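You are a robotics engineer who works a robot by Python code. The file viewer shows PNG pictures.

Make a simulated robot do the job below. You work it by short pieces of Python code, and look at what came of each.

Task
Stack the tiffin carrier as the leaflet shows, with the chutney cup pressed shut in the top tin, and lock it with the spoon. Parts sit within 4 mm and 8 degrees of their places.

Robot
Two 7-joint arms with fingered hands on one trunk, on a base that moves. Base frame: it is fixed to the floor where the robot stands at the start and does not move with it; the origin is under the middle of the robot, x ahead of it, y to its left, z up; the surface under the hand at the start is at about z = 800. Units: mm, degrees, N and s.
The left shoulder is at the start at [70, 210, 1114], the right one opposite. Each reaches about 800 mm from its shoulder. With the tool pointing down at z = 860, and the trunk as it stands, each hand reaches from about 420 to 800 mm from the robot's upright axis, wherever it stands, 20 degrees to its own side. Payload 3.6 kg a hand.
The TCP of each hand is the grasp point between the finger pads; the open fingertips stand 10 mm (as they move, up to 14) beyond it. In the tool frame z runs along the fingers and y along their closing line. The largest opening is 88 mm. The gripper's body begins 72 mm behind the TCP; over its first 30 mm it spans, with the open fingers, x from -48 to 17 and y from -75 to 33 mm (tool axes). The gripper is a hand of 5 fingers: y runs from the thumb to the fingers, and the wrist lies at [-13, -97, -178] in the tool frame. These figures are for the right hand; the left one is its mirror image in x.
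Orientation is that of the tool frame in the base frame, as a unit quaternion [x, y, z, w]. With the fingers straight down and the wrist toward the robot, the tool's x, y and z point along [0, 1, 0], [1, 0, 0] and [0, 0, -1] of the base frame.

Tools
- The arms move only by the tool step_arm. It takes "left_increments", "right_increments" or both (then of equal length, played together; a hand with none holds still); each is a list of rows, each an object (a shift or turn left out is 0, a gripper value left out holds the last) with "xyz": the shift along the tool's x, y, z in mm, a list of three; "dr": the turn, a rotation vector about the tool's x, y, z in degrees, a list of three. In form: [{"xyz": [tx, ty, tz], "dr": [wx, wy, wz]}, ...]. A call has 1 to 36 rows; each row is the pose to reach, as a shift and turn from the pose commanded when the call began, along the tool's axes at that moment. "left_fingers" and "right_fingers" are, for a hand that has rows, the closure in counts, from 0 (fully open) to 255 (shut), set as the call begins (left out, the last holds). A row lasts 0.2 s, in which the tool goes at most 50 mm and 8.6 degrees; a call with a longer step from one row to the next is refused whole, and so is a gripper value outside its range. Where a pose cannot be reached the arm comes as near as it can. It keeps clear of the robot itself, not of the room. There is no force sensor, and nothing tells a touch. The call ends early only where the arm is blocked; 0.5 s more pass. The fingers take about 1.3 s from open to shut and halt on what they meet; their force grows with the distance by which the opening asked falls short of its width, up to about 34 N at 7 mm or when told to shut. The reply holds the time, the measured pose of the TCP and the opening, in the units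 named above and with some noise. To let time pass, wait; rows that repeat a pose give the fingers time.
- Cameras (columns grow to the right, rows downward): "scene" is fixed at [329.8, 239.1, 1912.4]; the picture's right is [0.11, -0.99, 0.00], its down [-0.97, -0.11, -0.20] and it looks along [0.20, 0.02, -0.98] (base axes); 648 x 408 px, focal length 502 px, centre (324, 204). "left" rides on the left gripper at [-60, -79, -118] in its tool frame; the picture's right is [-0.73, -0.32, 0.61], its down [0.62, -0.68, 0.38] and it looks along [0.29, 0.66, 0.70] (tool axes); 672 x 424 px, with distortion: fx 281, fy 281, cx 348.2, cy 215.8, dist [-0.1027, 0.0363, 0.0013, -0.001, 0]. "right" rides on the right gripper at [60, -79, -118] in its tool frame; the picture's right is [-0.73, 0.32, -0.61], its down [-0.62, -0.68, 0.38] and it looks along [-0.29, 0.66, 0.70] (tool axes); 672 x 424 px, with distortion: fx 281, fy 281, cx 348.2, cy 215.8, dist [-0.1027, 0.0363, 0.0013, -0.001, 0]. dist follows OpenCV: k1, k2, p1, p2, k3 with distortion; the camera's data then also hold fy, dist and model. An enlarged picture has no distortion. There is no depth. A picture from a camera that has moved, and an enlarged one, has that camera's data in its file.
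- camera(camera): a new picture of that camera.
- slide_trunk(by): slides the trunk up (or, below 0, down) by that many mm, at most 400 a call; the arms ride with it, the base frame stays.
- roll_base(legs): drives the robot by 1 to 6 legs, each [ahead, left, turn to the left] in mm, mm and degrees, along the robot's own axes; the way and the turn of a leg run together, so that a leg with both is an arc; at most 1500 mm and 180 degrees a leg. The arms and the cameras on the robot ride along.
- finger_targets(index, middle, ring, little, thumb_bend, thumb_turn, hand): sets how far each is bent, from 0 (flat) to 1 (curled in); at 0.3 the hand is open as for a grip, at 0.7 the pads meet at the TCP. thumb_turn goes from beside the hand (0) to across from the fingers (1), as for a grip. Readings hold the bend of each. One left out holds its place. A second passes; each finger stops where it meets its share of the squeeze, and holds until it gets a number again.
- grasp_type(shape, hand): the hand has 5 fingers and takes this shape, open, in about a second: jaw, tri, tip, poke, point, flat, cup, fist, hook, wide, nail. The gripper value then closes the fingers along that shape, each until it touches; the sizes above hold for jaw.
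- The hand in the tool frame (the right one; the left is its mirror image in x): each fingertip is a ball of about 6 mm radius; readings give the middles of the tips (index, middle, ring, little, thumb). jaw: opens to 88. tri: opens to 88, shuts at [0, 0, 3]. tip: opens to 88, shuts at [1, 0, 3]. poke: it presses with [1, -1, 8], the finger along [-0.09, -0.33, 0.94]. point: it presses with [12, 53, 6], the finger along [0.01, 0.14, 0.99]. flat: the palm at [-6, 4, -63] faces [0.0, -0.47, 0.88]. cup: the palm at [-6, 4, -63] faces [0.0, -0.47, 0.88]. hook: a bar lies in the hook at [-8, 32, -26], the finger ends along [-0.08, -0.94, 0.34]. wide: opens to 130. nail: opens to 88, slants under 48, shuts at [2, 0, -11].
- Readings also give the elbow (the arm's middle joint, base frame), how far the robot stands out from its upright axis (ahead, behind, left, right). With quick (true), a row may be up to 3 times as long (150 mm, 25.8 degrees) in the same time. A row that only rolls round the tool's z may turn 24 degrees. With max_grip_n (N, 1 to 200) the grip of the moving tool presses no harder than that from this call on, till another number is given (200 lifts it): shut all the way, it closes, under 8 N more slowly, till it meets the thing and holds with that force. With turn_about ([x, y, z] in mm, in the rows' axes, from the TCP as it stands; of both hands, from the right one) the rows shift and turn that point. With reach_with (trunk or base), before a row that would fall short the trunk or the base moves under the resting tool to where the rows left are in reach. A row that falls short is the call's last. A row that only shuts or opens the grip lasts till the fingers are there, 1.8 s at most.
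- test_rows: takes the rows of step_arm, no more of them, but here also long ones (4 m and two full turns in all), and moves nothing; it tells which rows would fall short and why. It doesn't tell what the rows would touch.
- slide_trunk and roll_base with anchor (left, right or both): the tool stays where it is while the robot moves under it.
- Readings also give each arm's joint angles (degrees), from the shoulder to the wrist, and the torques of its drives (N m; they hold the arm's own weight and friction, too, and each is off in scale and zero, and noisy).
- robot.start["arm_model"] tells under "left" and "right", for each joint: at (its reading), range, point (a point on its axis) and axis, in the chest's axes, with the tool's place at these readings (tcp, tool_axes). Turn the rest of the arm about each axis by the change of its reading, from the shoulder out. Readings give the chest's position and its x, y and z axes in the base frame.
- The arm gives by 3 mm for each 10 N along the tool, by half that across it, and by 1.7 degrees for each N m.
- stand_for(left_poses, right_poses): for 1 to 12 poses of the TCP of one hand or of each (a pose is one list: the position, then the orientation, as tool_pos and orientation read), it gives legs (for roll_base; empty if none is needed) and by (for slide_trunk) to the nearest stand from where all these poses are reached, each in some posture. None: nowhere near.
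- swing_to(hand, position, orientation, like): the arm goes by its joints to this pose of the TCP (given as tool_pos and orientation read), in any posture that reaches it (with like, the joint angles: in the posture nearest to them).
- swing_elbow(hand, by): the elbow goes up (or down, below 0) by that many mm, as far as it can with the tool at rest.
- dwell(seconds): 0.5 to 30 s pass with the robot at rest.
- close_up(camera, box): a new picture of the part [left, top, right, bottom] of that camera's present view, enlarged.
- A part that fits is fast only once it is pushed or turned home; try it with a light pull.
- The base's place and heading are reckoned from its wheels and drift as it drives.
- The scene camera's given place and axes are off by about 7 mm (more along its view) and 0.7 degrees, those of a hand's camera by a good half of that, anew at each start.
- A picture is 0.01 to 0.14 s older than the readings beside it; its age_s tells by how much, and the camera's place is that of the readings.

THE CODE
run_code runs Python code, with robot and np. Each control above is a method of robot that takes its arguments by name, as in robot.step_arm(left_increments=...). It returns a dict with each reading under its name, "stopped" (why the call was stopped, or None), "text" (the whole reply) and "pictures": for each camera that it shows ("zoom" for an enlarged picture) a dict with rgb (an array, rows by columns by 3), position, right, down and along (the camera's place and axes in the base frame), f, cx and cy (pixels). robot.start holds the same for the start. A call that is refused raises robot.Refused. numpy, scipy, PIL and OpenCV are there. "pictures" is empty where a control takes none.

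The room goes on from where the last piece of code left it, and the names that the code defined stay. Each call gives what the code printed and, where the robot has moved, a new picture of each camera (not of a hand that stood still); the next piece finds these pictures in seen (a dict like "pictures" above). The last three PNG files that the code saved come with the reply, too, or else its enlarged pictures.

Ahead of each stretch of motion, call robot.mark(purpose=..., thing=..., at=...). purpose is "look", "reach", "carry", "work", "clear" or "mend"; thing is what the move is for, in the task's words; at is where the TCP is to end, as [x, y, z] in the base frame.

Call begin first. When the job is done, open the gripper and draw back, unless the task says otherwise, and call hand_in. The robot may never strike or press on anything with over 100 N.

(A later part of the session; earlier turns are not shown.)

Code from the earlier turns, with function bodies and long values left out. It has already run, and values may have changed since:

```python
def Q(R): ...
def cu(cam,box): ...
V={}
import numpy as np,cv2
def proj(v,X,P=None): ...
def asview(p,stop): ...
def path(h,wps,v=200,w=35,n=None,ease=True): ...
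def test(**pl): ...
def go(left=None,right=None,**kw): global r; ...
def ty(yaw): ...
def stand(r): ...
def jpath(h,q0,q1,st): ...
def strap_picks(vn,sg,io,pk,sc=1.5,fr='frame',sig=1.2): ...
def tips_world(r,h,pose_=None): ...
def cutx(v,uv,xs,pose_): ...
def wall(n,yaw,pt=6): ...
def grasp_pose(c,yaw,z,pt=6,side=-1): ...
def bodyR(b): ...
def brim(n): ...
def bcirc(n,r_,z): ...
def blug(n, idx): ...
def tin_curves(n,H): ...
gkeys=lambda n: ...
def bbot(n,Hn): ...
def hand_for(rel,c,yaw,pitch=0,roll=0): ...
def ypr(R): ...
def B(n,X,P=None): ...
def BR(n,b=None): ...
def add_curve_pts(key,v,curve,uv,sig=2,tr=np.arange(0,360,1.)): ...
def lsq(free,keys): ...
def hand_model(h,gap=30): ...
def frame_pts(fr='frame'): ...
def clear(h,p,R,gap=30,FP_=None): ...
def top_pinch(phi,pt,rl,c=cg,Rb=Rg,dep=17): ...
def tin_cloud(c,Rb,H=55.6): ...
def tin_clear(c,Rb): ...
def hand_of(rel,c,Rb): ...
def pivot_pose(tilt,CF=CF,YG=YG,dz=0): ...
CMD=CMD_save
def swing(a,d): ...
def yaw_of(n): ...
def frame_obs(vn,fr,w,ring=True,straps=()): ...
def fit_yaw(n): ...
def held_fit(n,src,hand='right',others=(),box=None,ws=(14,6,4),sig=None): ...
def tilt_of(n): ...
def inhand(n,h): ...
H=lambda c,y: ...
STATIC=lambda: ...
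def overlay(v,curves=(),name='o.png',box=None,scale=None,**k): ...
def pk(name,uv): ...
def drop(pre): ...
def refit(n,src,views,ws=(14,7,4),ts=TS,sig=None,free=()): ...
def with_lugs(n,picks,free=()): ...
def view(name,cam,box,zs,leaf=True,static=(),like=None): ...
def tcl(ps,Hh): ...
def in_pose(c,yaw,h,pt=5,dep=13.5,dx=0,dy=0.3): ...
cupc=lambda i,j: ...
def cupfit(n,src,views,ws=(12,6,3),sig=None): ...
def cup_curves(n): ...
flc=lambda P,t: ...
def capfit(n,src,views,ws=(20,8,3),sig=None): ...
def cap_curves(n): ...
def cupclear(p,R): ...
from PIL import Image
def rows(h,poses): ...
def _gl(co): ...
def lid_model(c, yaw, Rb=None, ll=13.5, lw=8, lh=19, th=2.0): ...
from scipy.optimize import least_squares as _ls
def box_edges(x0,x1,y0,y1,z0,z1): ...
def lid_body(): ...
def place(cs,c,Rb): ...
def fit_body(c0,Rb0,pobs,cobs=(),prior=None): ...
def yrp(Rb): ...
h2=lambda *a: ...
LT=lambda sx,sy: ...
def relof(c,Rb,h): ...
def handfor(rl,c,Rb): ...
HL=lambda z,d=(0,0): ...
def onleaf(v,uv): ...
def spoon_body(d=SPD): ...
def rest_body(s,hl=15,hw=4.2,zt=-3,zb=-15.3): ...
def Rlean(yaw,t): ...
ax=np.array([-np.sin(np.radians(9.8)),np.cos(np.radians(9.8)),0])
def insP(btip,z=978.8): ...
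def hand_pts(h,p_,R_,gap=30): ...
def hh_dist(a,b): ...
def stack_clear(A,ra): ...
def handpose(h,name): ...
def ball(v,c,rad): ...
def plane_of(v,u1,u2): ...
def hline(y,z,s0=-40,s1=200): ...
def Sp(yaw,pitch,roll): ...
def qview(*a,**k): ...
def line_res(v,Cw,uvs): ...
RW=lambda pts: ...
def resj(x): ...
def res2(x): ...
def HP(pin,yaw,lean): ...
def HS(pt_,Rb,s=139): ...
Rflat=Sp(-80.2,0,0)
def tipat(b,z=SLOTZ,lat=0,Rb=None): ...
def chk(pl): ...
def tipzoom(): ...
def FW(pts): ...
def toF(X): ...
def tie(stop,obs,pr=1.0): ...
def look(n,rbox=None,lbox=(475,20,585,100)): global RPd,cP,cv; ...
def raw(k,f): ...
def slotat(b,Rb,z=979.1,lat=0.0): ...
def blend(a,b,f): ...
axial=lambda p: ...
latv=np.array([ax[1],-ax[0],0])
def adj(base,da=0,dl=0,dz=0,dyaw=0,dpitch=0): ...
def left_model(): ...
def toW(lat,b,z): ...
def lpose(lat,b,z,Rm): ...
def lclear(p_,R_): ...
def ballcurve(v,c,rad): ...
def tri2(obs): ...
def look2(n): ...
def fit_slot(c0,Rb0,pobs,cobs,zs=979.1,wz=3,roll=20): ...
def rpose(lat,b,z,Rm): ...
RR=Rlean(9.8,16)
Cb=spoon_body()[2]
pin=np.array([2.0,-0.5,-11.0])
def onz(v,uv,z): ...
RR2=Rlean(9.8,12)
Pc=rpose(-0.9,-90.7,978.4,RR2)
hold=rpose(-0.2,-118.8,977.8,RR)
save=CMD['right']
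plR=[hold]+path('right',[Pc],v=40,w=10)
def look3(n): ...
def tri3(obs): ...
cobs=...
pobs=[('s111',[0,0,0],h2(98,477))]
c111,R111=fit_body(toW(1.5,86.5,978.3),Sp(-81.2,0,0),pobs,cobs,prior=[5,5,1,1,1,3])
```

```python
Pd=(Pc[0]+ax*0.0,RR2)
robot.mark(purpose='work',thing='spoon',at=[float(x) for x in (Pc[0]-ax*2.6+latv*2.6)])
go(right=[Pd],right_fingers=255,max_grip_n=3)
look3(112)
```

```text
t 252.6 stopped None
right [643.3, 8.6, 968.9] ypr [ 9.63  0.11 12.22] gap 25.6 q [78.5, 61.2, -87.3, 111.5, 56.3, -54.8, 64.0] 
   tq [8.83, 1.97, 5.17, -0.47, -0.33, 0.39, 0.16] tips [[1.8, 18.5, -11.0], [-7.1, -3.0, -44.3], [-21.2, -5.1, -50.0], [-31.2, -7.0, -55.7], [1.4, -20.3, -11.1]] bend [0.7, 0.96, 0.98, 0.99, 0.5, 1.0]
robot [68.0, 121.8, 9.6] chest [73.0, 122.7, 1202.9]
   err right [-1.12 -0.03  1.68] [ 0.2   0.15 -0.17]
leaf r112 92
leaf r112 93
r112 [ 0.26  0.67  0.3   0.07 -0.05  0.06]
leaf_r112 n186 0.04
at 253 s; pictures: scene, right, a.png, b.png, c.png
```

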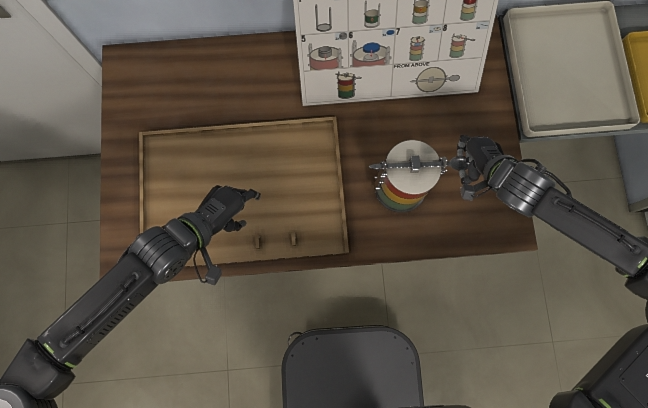

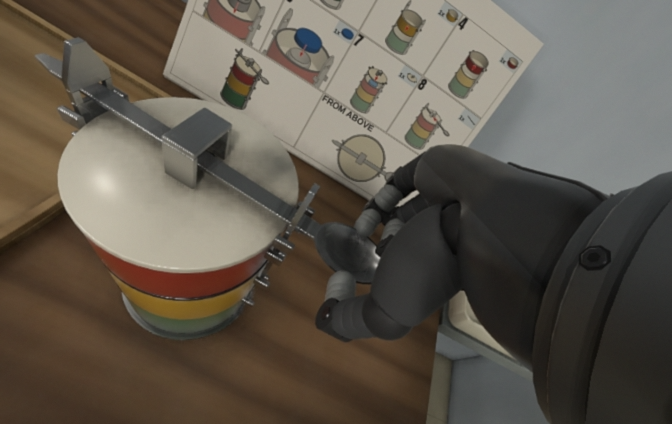

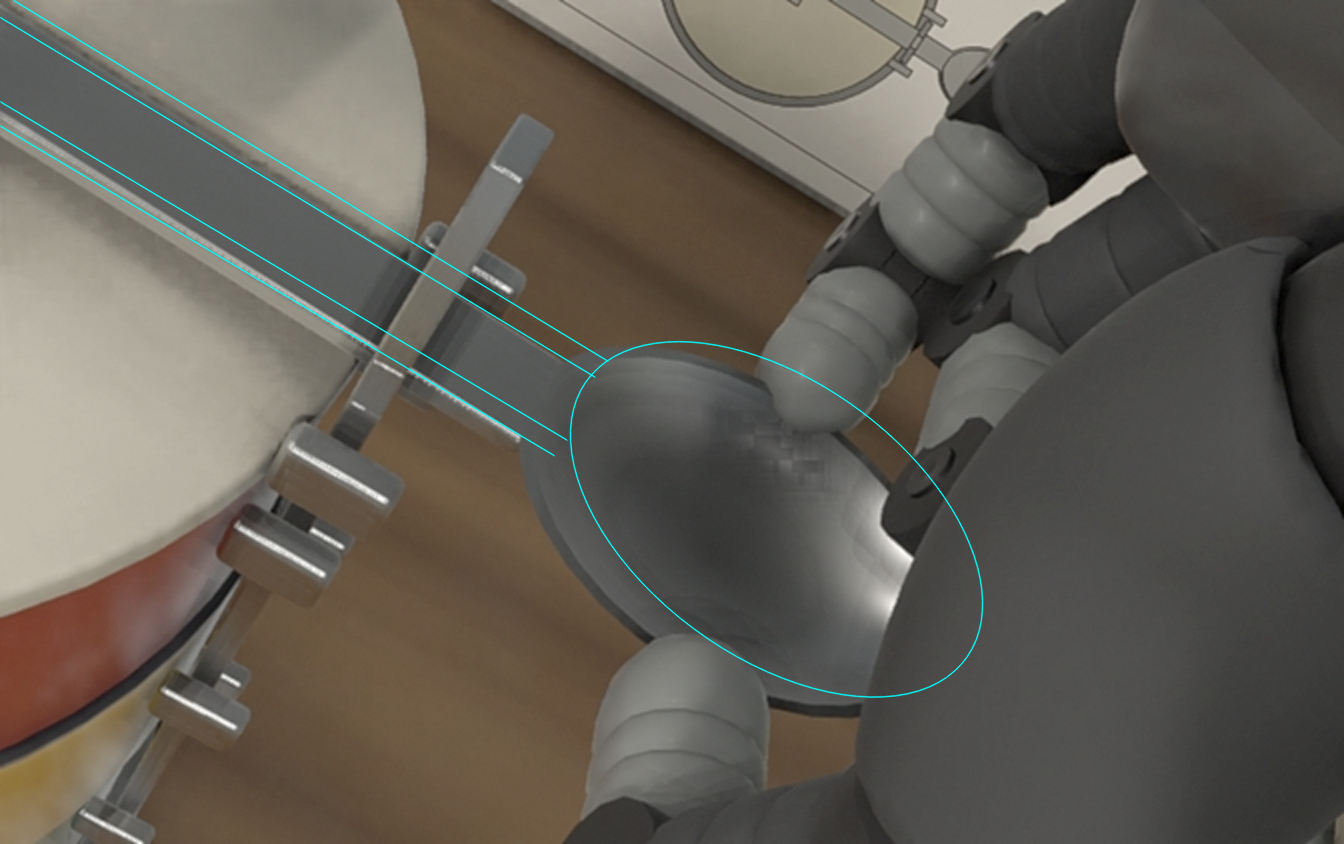

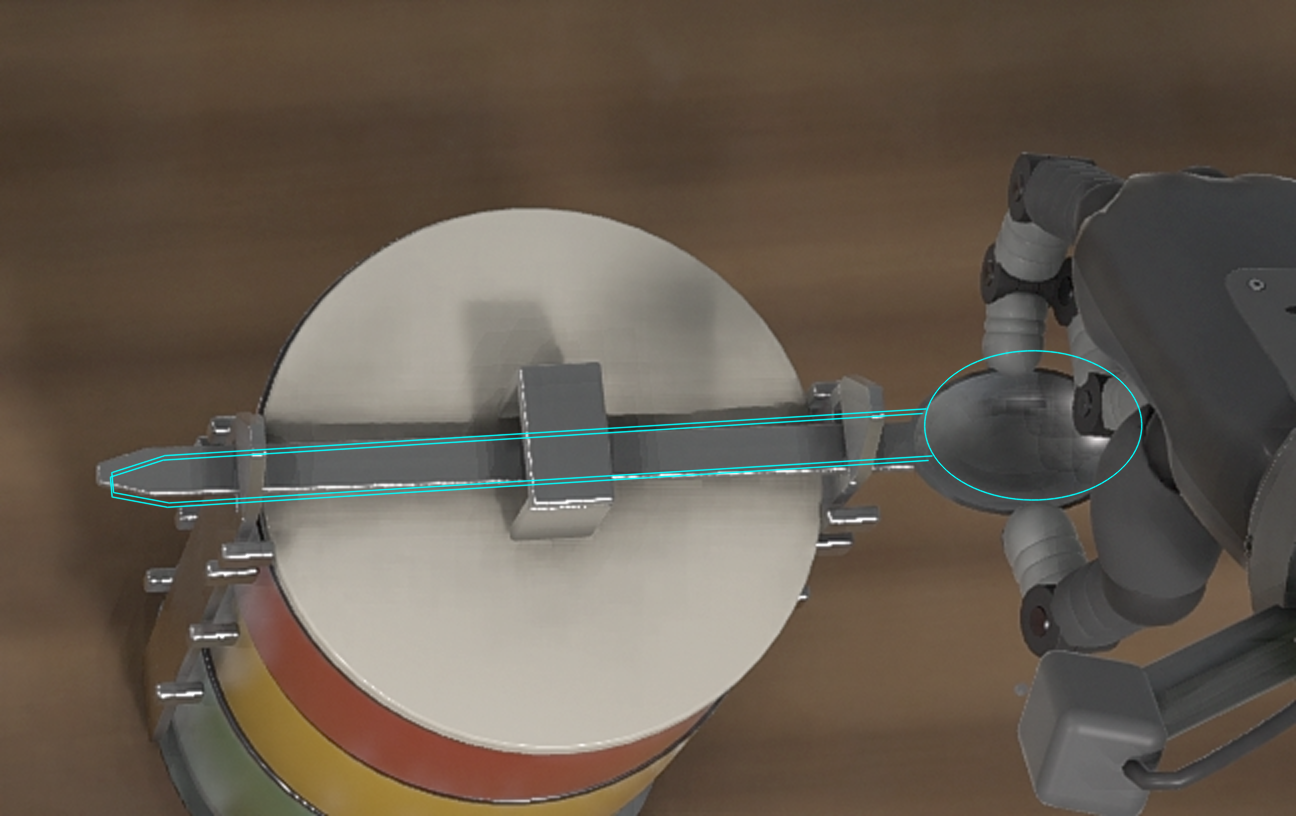

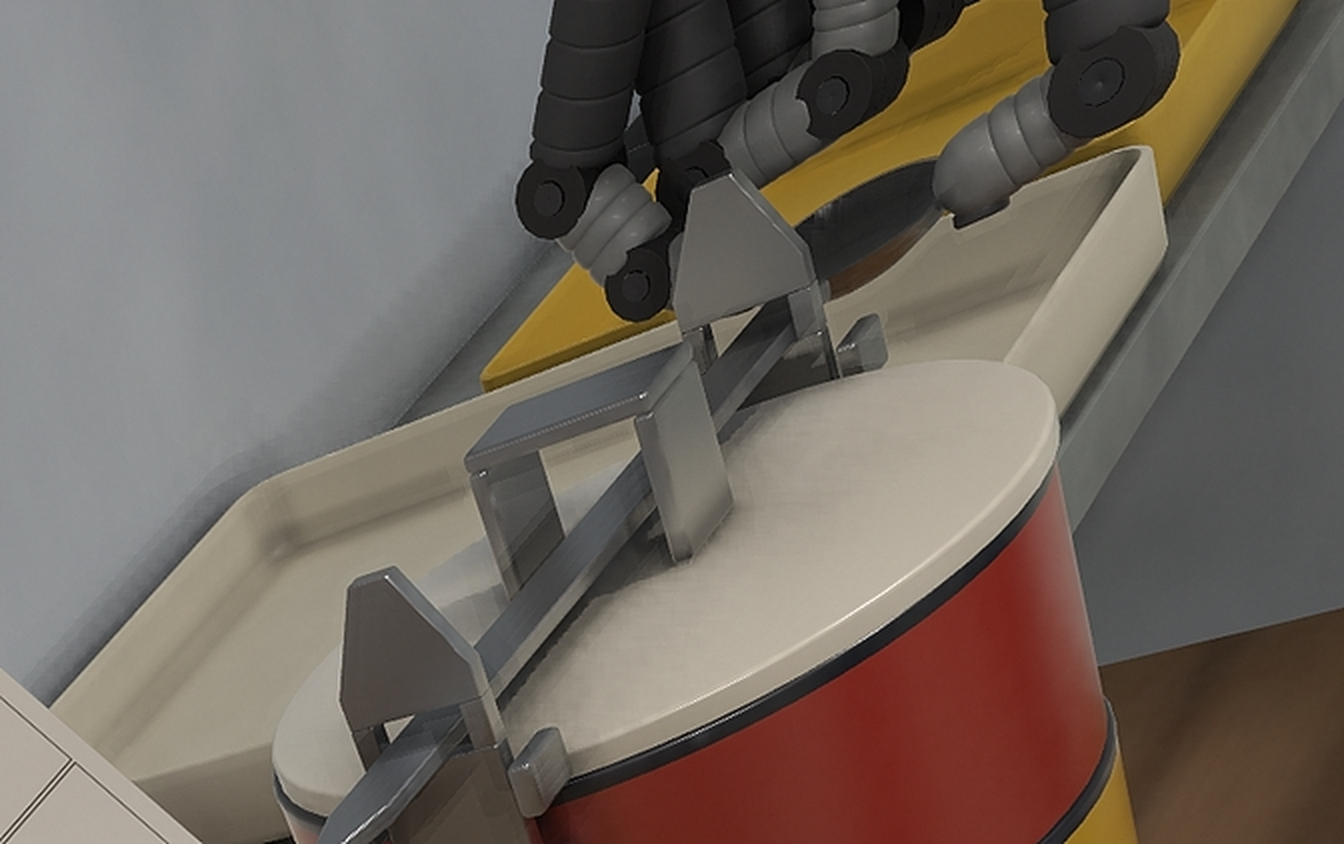

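```python
Pe=adj(Pd,da=-2.9,dl=2.8,dyaw=1.3,dz=0.1)
go(right=path('right',[Pe],n=3))
look3(113)
```

```text
t 253.5 stopped None
right [647.4, 6.5, 968.4] ypr [10.78  0.08 12.16] gap 25.3 q [78.5, 61.3, -87.3, 110.5, 57.6, -53.7, 61.6] 
   tq [8.28, 1.39, 5.72, -0.41, -0.34, 0.55, 0.1] tips [[1.8, 18.5, -11.0], [-7.2, -3.2, -44.5], [-21.1, -4.5, -51.0], [-30.0, -5.8, -55.1], [1.4, -20.3, -11.1]] bend [0.7, 0.97, 0.98, 0.99, 0.5, 1.0]
robot [68.0, 121.8, 9.6] chest [73.1, 122.7, 1202.8]
   err right [-0.27  0.21  1.08] [ 0.14  0.1  -0.32]
leaf r113 89
leaf r113 92
r113 [ 0.21  0.42  0.54  0.09 -0.07  0.01]
leaf_r113 n184 0.04
at 253 s; pictures: scene, right, a.png, b.png, c.png
```

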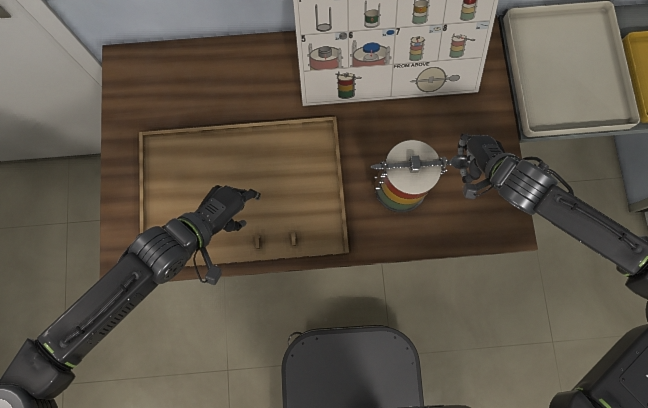

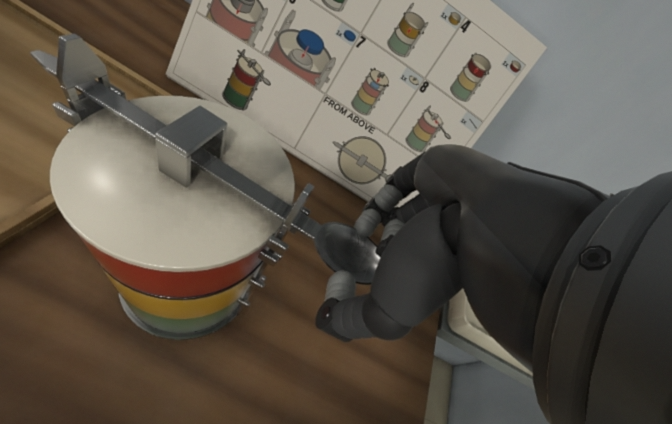

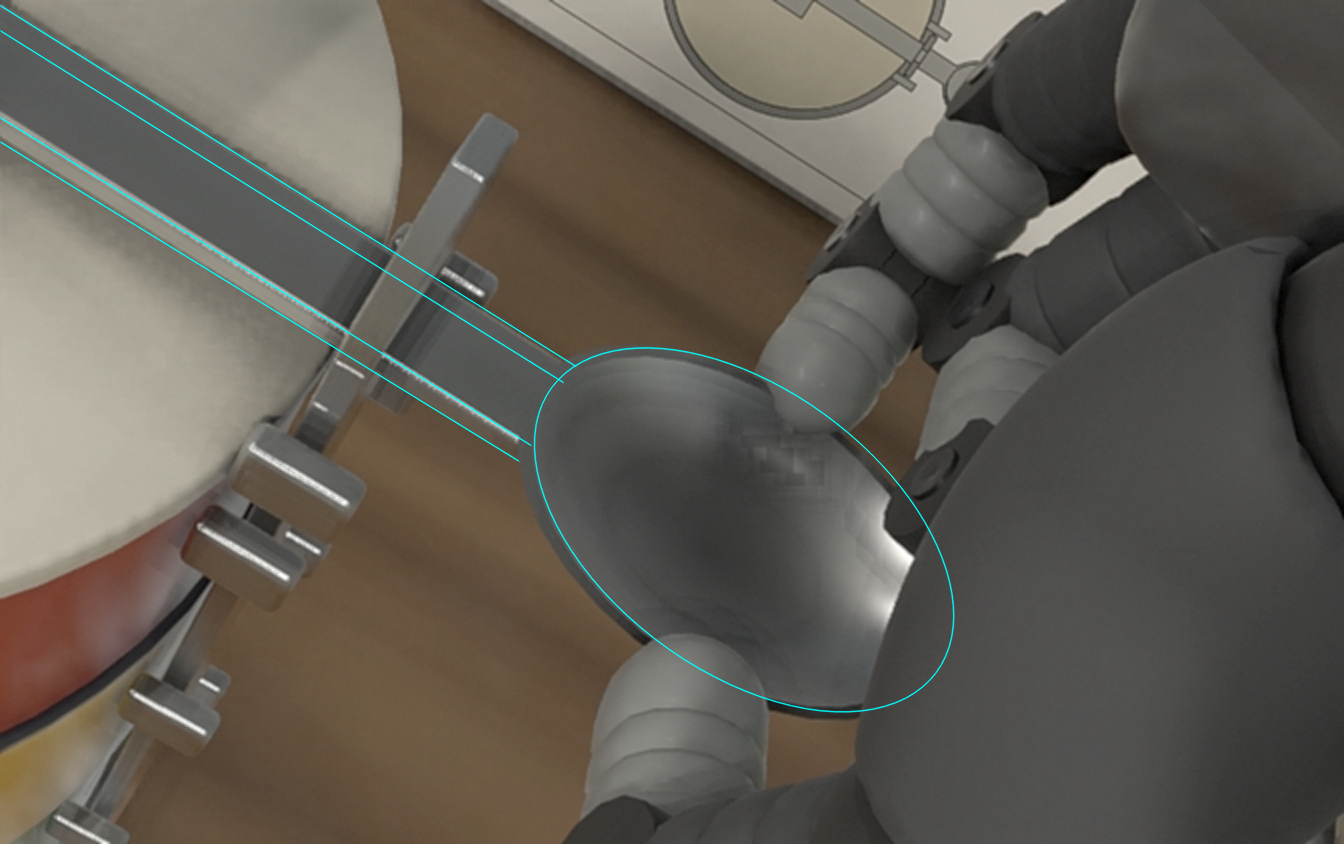

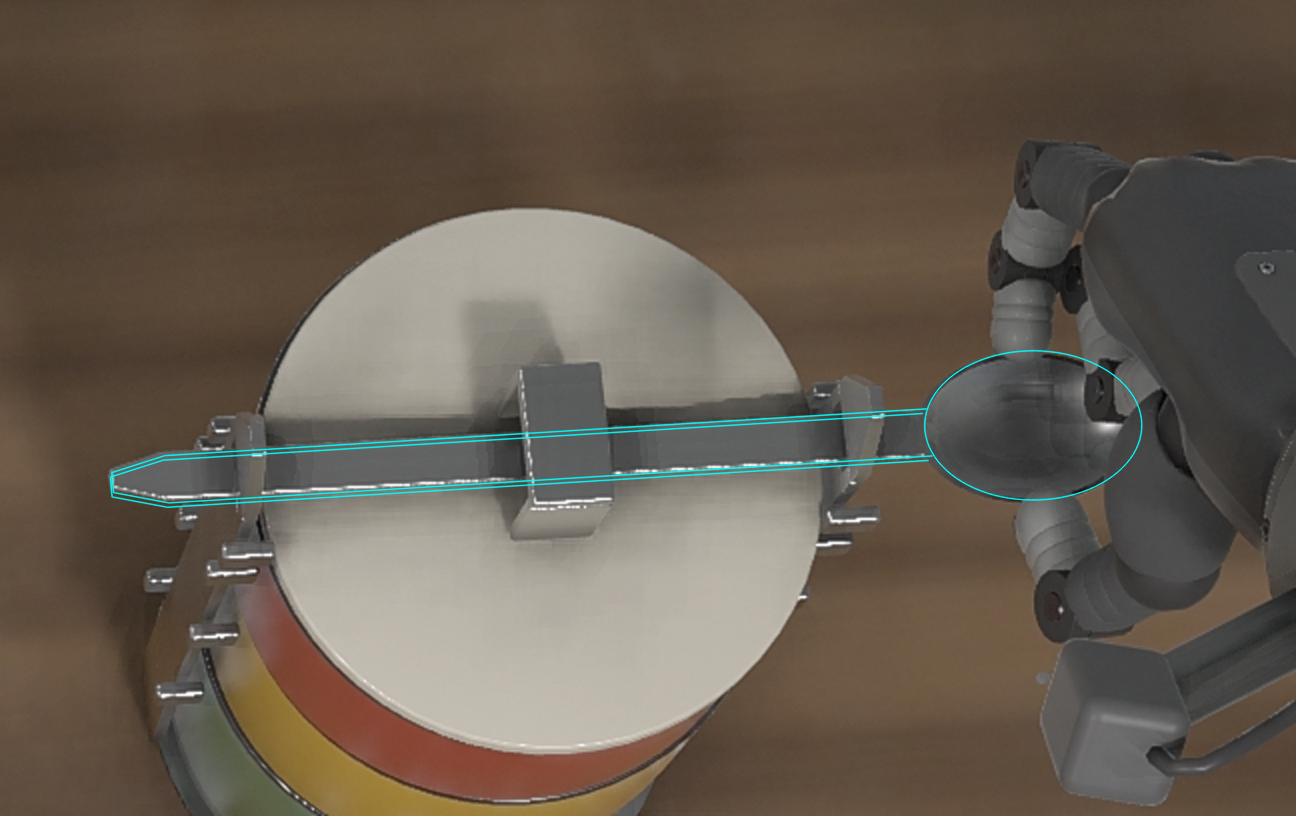

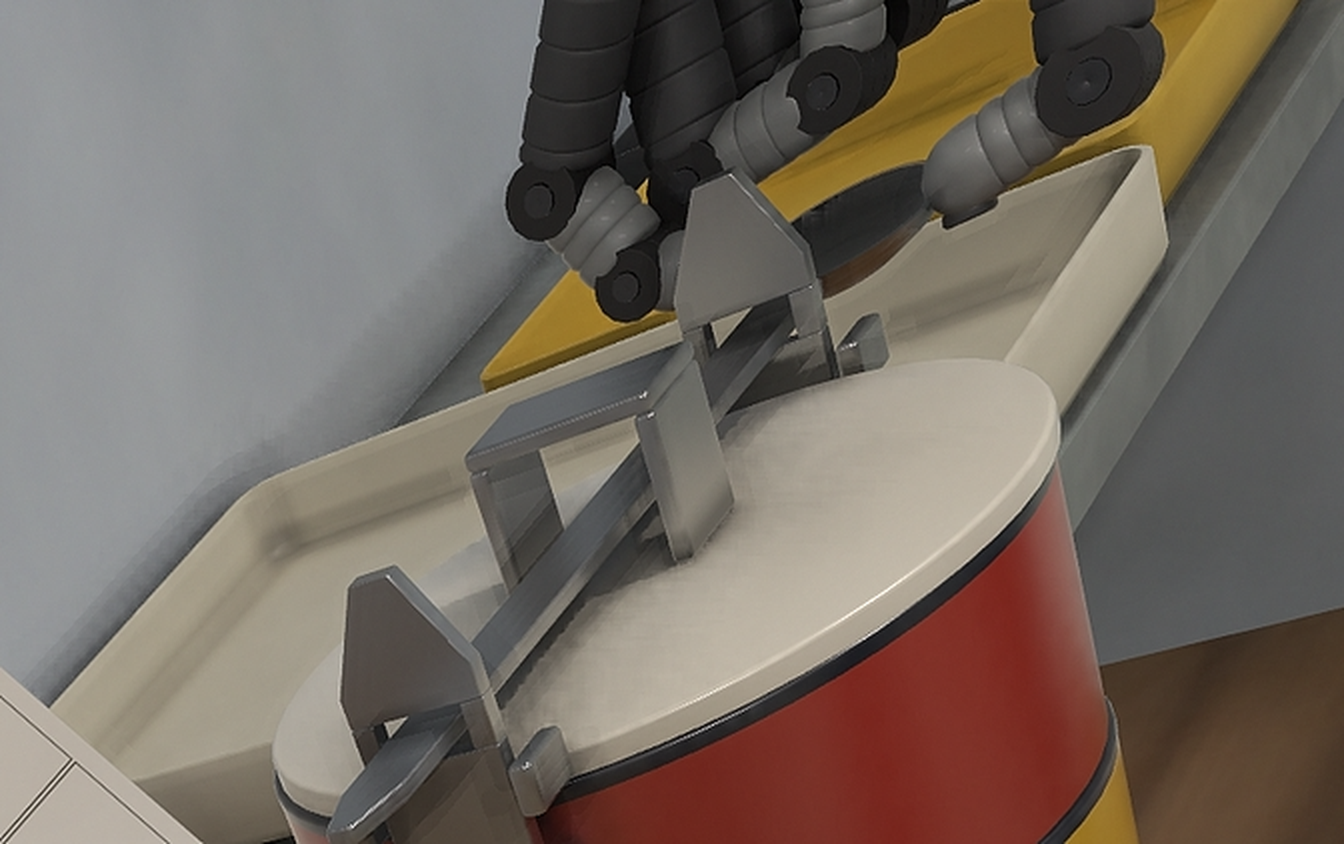

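```python
Pf=adj(Pe,da=-6,dz=26); Pg=(np.array([585,-120,1060.]),Rlean(14,12))
plR=[Pe,Pe]+path('right',[Pf,Pg],v=130,w=25)
t=test(right=plR)
if 'every row is in reach' in t['text']:
    robot.mark(purpose='clear',thing='spoon',at=[float(x) for x in Pg[0]])
    go(right=plR,right_fingers=0,max_grip_n=200)
    V['s114']=asview(cu('scene',[360,120,488,200]),'s0')
    V['l114a']=asview(cu('left',[380,20,680-8,215]),'l110')
    cvs=place(spoon_body(),toW(0.4,84.55,978.3),Rflat)
    overlay(V['s114'],cvs,'b.png',[0,0,648,408],2); raw('l114a','c.png')
    z=cu('right',[40,90,420,340]); Image.fromarray(z['rgb'] if 'rgb' in z else z['pictures']['zoom']['rgb']).resize((1344,884),Image.LANCZOS).save('a.png')
```

```text
every row is in reach
right fingertips at the last pose, as now bent (base frame): [[601.0, -117.0, 1072.0], [584.0, -137.0, 1103.0], [586.0, -152.0, 1106.0], [588.0, -163.0, 1109.0], [564.0, -127.0, 1071.0]]
t 261.0 stopped None
right [583.3, -120.1, 1060.4] ypr [13.88 -0.02 12.26] gap 83.7 q [84.8, 87.9, -78.9, 120.6, 83.1, -57.5, 35.4] 
   tq [5.24, 1.78, 5.24, -0.65, -0.15, 0.46, 0.18] tips [[-0.4, 49.3, 2.2], [-7.3, -3.0, -39.3], [-21.1, -6.4, -45.3], [-31.4, -7.8, -51.0], [0.4, -49.0, 1.0]] bend [0.3, 0.93, 0.95, 0.97, 0.33, 0.97]
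robot [68.0, 121.8, 9.6] chest [72.5, 122.1, 1202.8]
   err right [-1.7 -0.1  0.4] [ 0.26  0.04 -0.12]
at 261 s; pictures: scene, right, b.png, c.png, a.png
```

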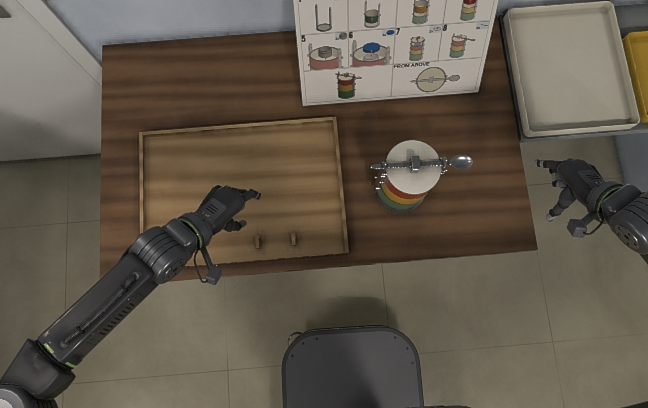

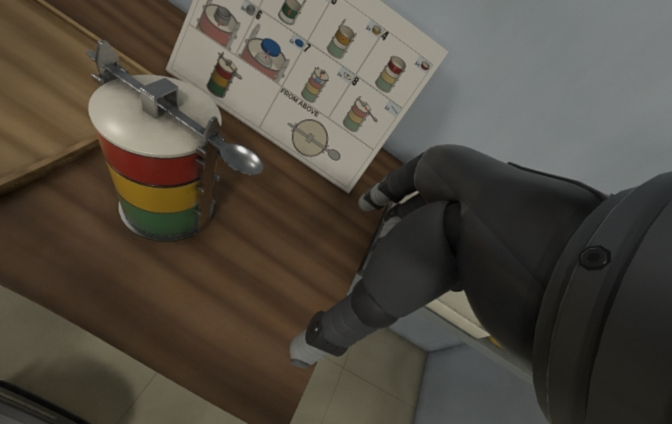

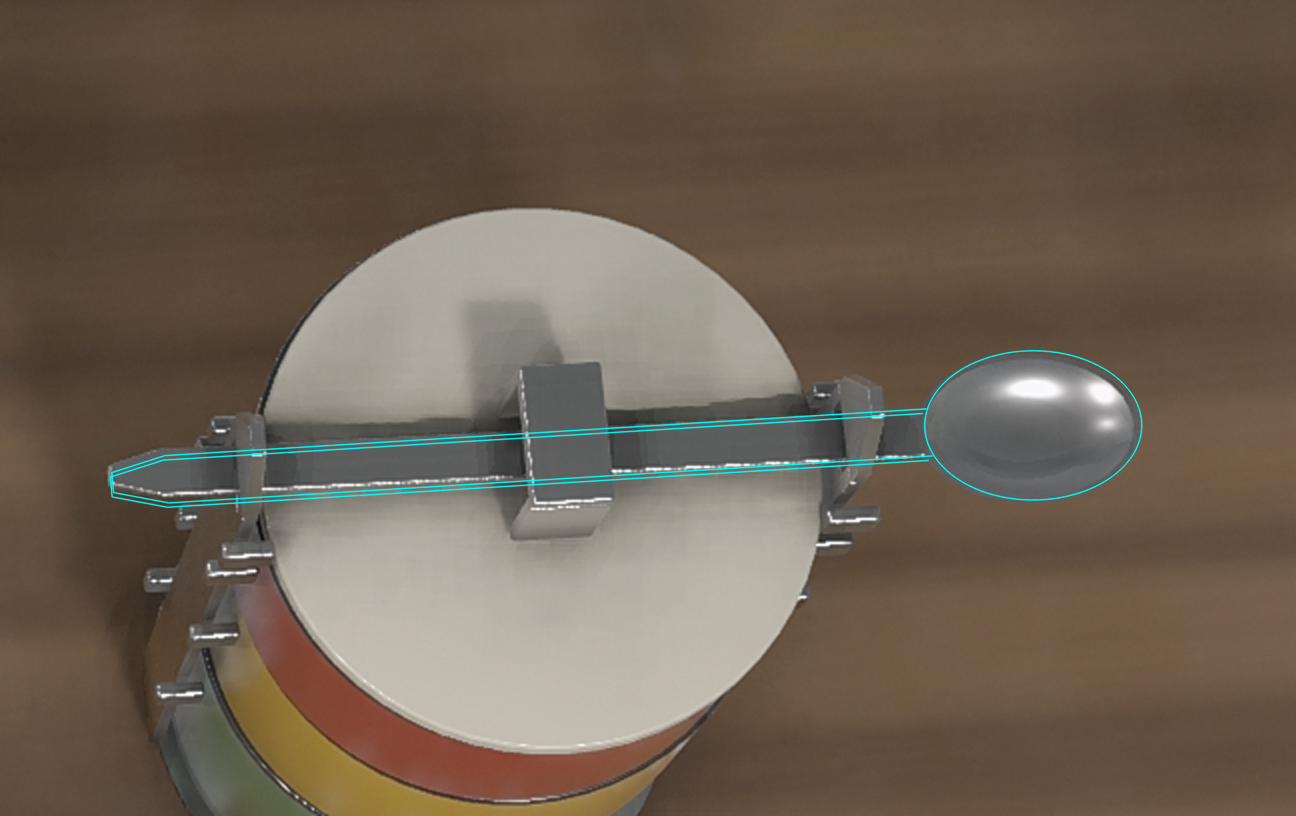

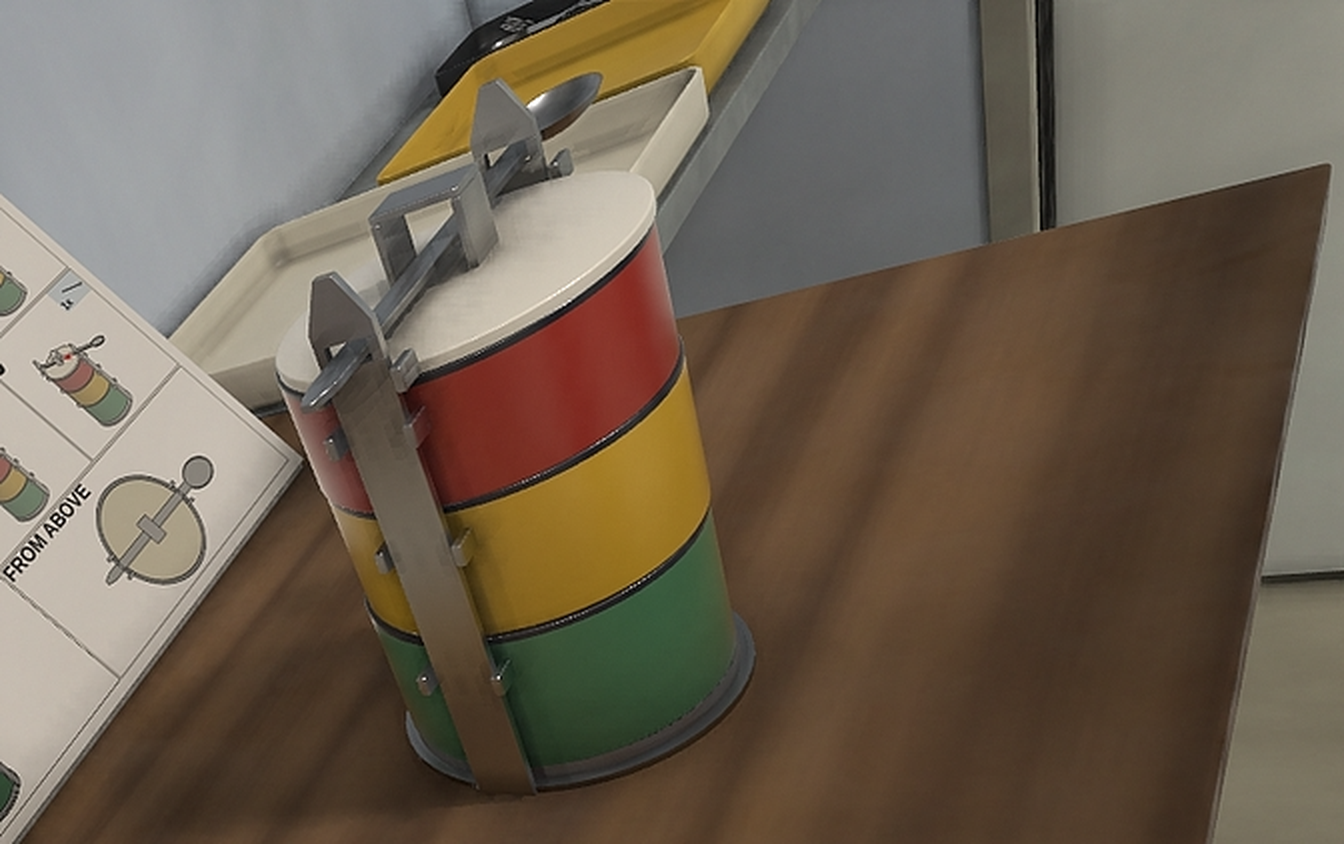

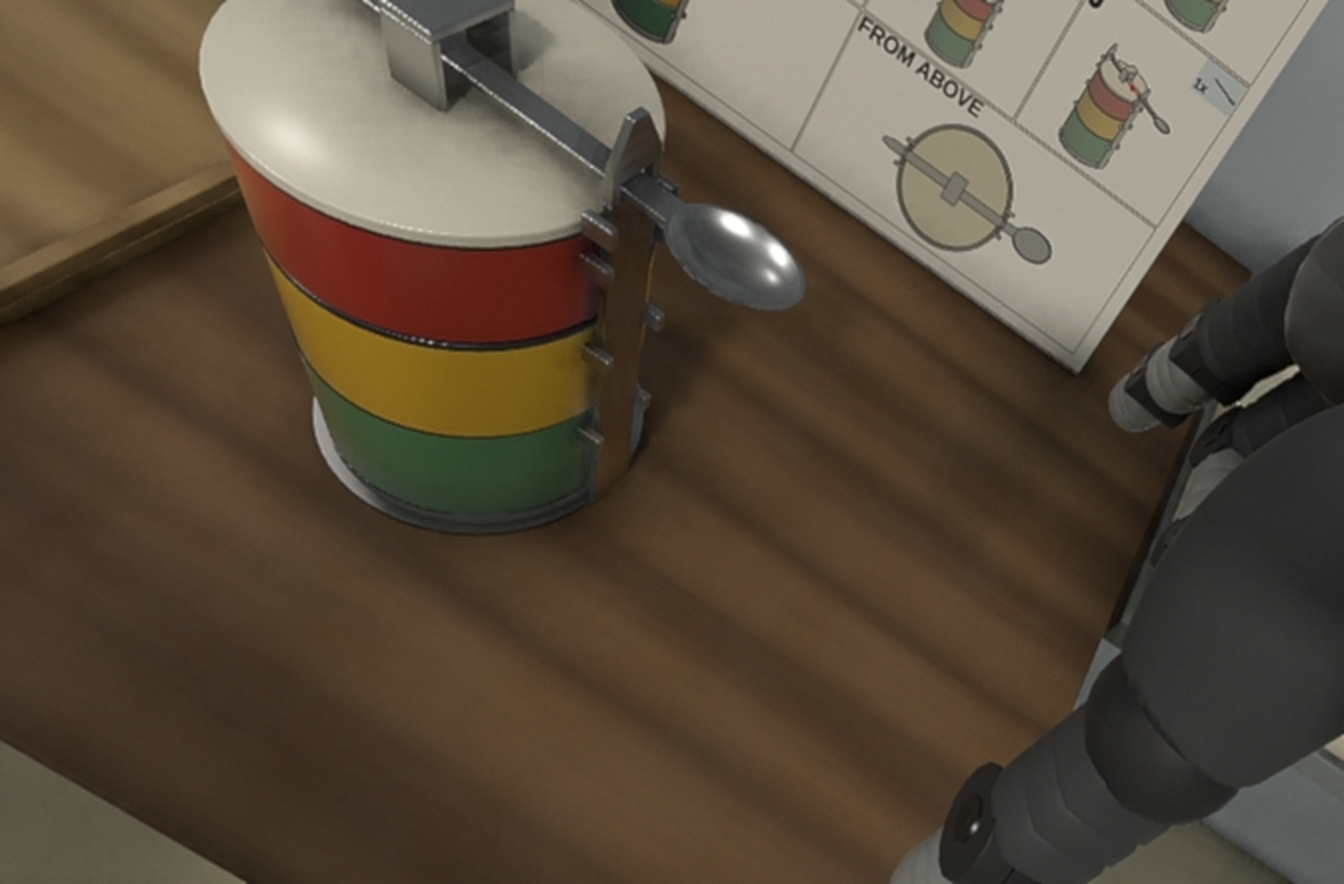

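```python
V['s115a']=asview(cu('scene',[364,140,424,178]),'s0')
V['s115b']=asview(cu('scene',[424,140,484,178]),'s0')
V['l115']=asview(cu('left',[415,25,545,125]),'l110')
raw('s115a','a.png'); raw('s115b','b.png'); raw('l115','c.png')
```

```text
at 261 s; pictures: a.png, b.png, c.png
```

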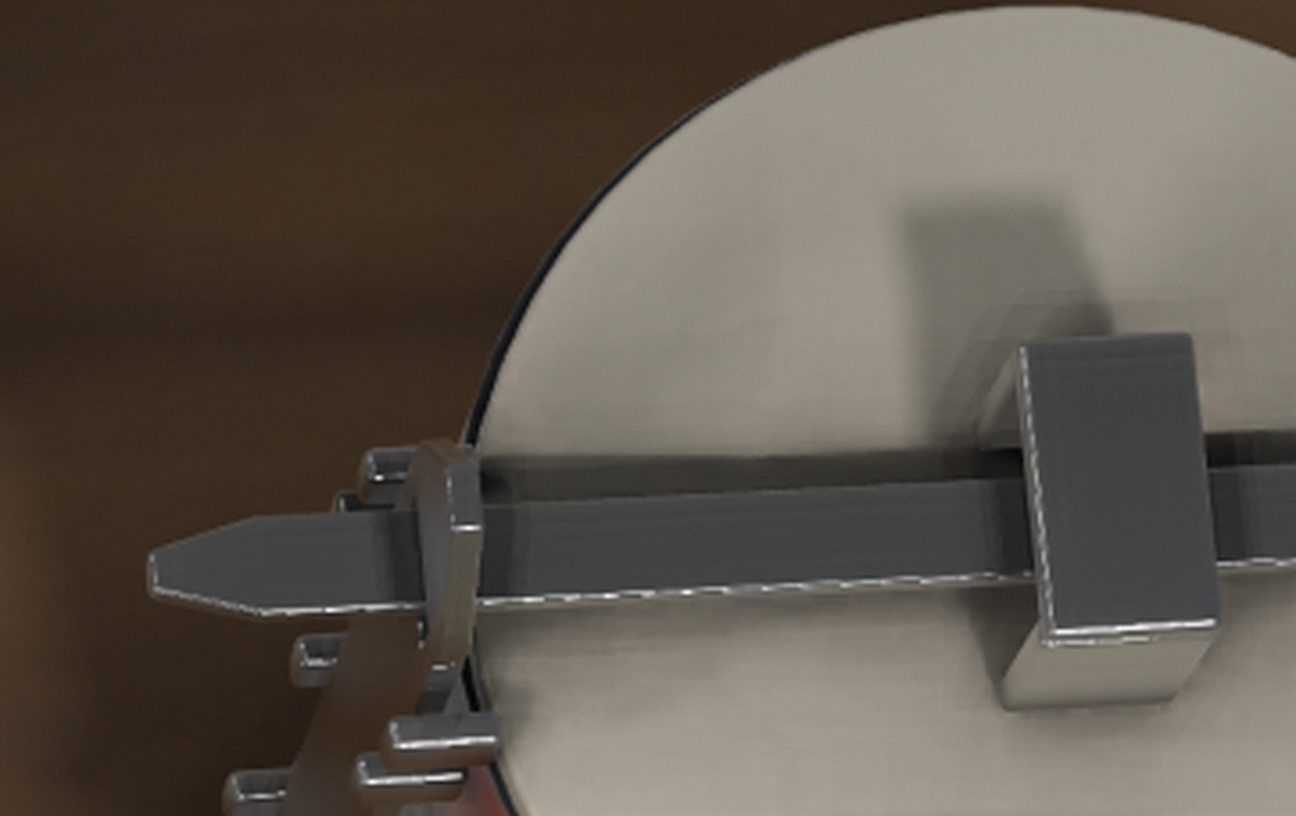

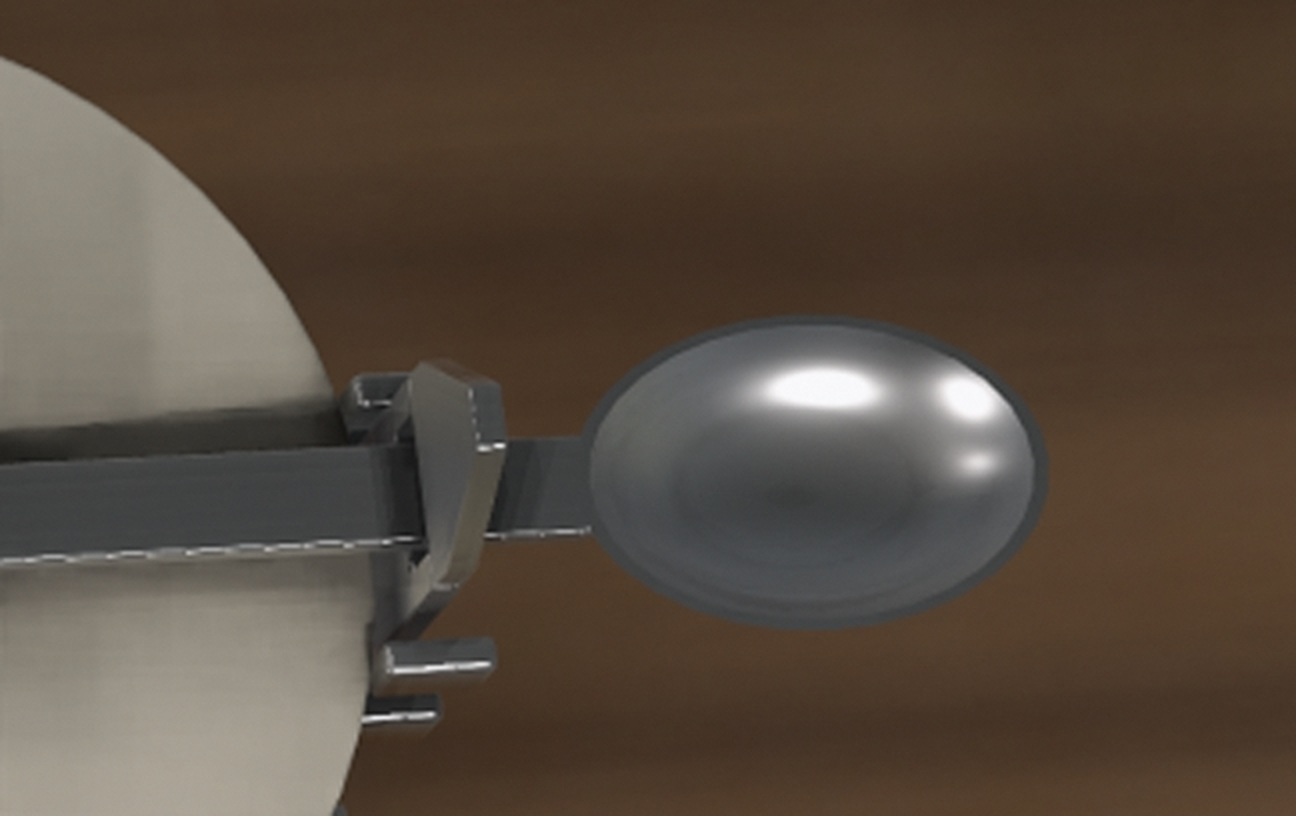

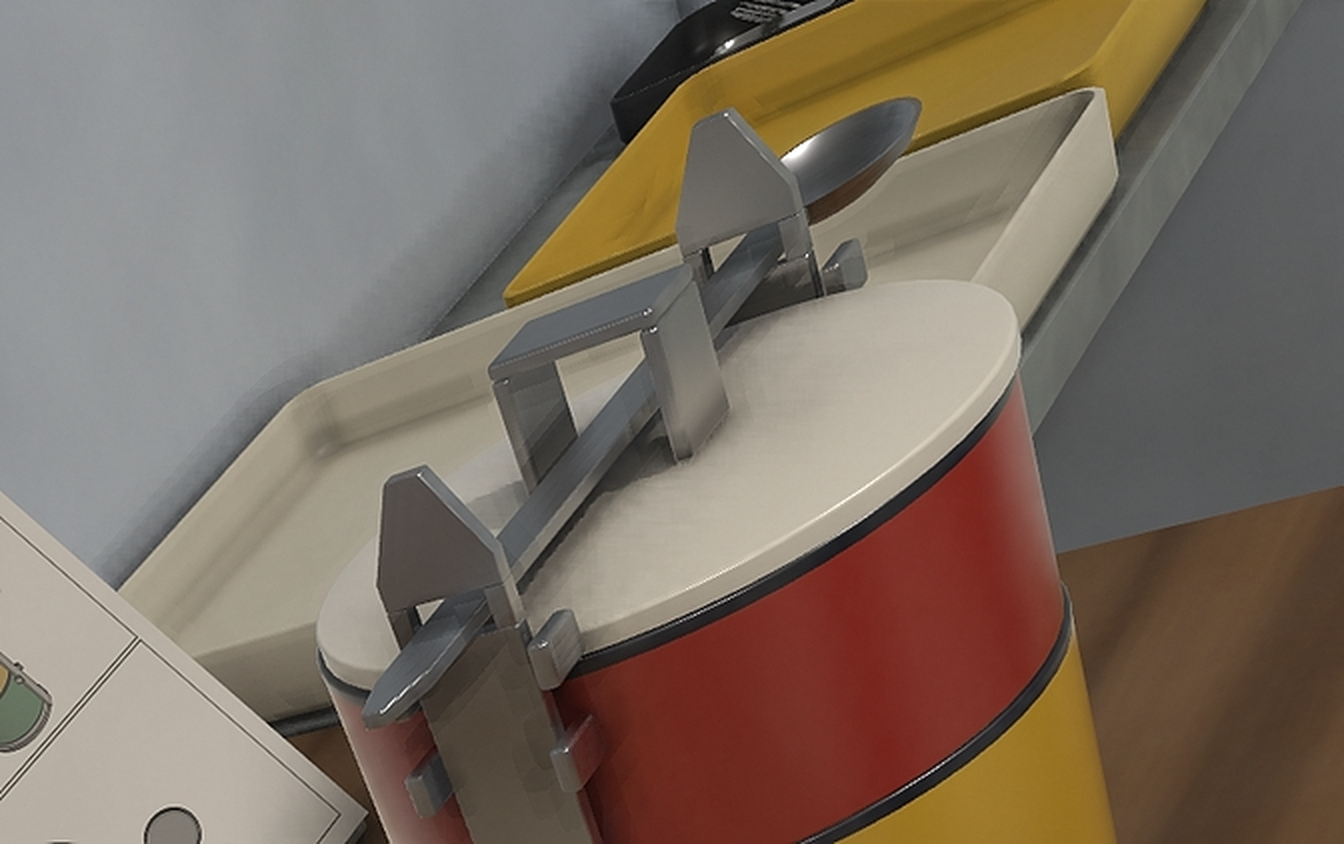

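```python
a=onz('s115a',(466,528),1001.7); b=onz('s115b',(490,446),1001.7); c0=(a[1]+b[1])/2
tip=onz('s115a',(148,574),978.3); end=onz('s115b',(1048,468),978.9)
print('frame centre (axial)',round(c0,2),'tip',tip,'error',round(tip[1]-c0-83.9,2),'bowl end',end,'error',round(end[1]-c0+116.0,2))
print('lid loop centre',onz('s115a',(1118,487),995.5))
```

```text
frame centre (axial) 0.68 tip [ 1.51 85.05] error 0.47 bowl end [  -1.35 -114.54] error 0.78
lid loop centre [-0.94 -0.2 ]
at 261 s; pictures: none, as the robot has not moved
```

Request:
hand_in()

```text
Handed in.
```

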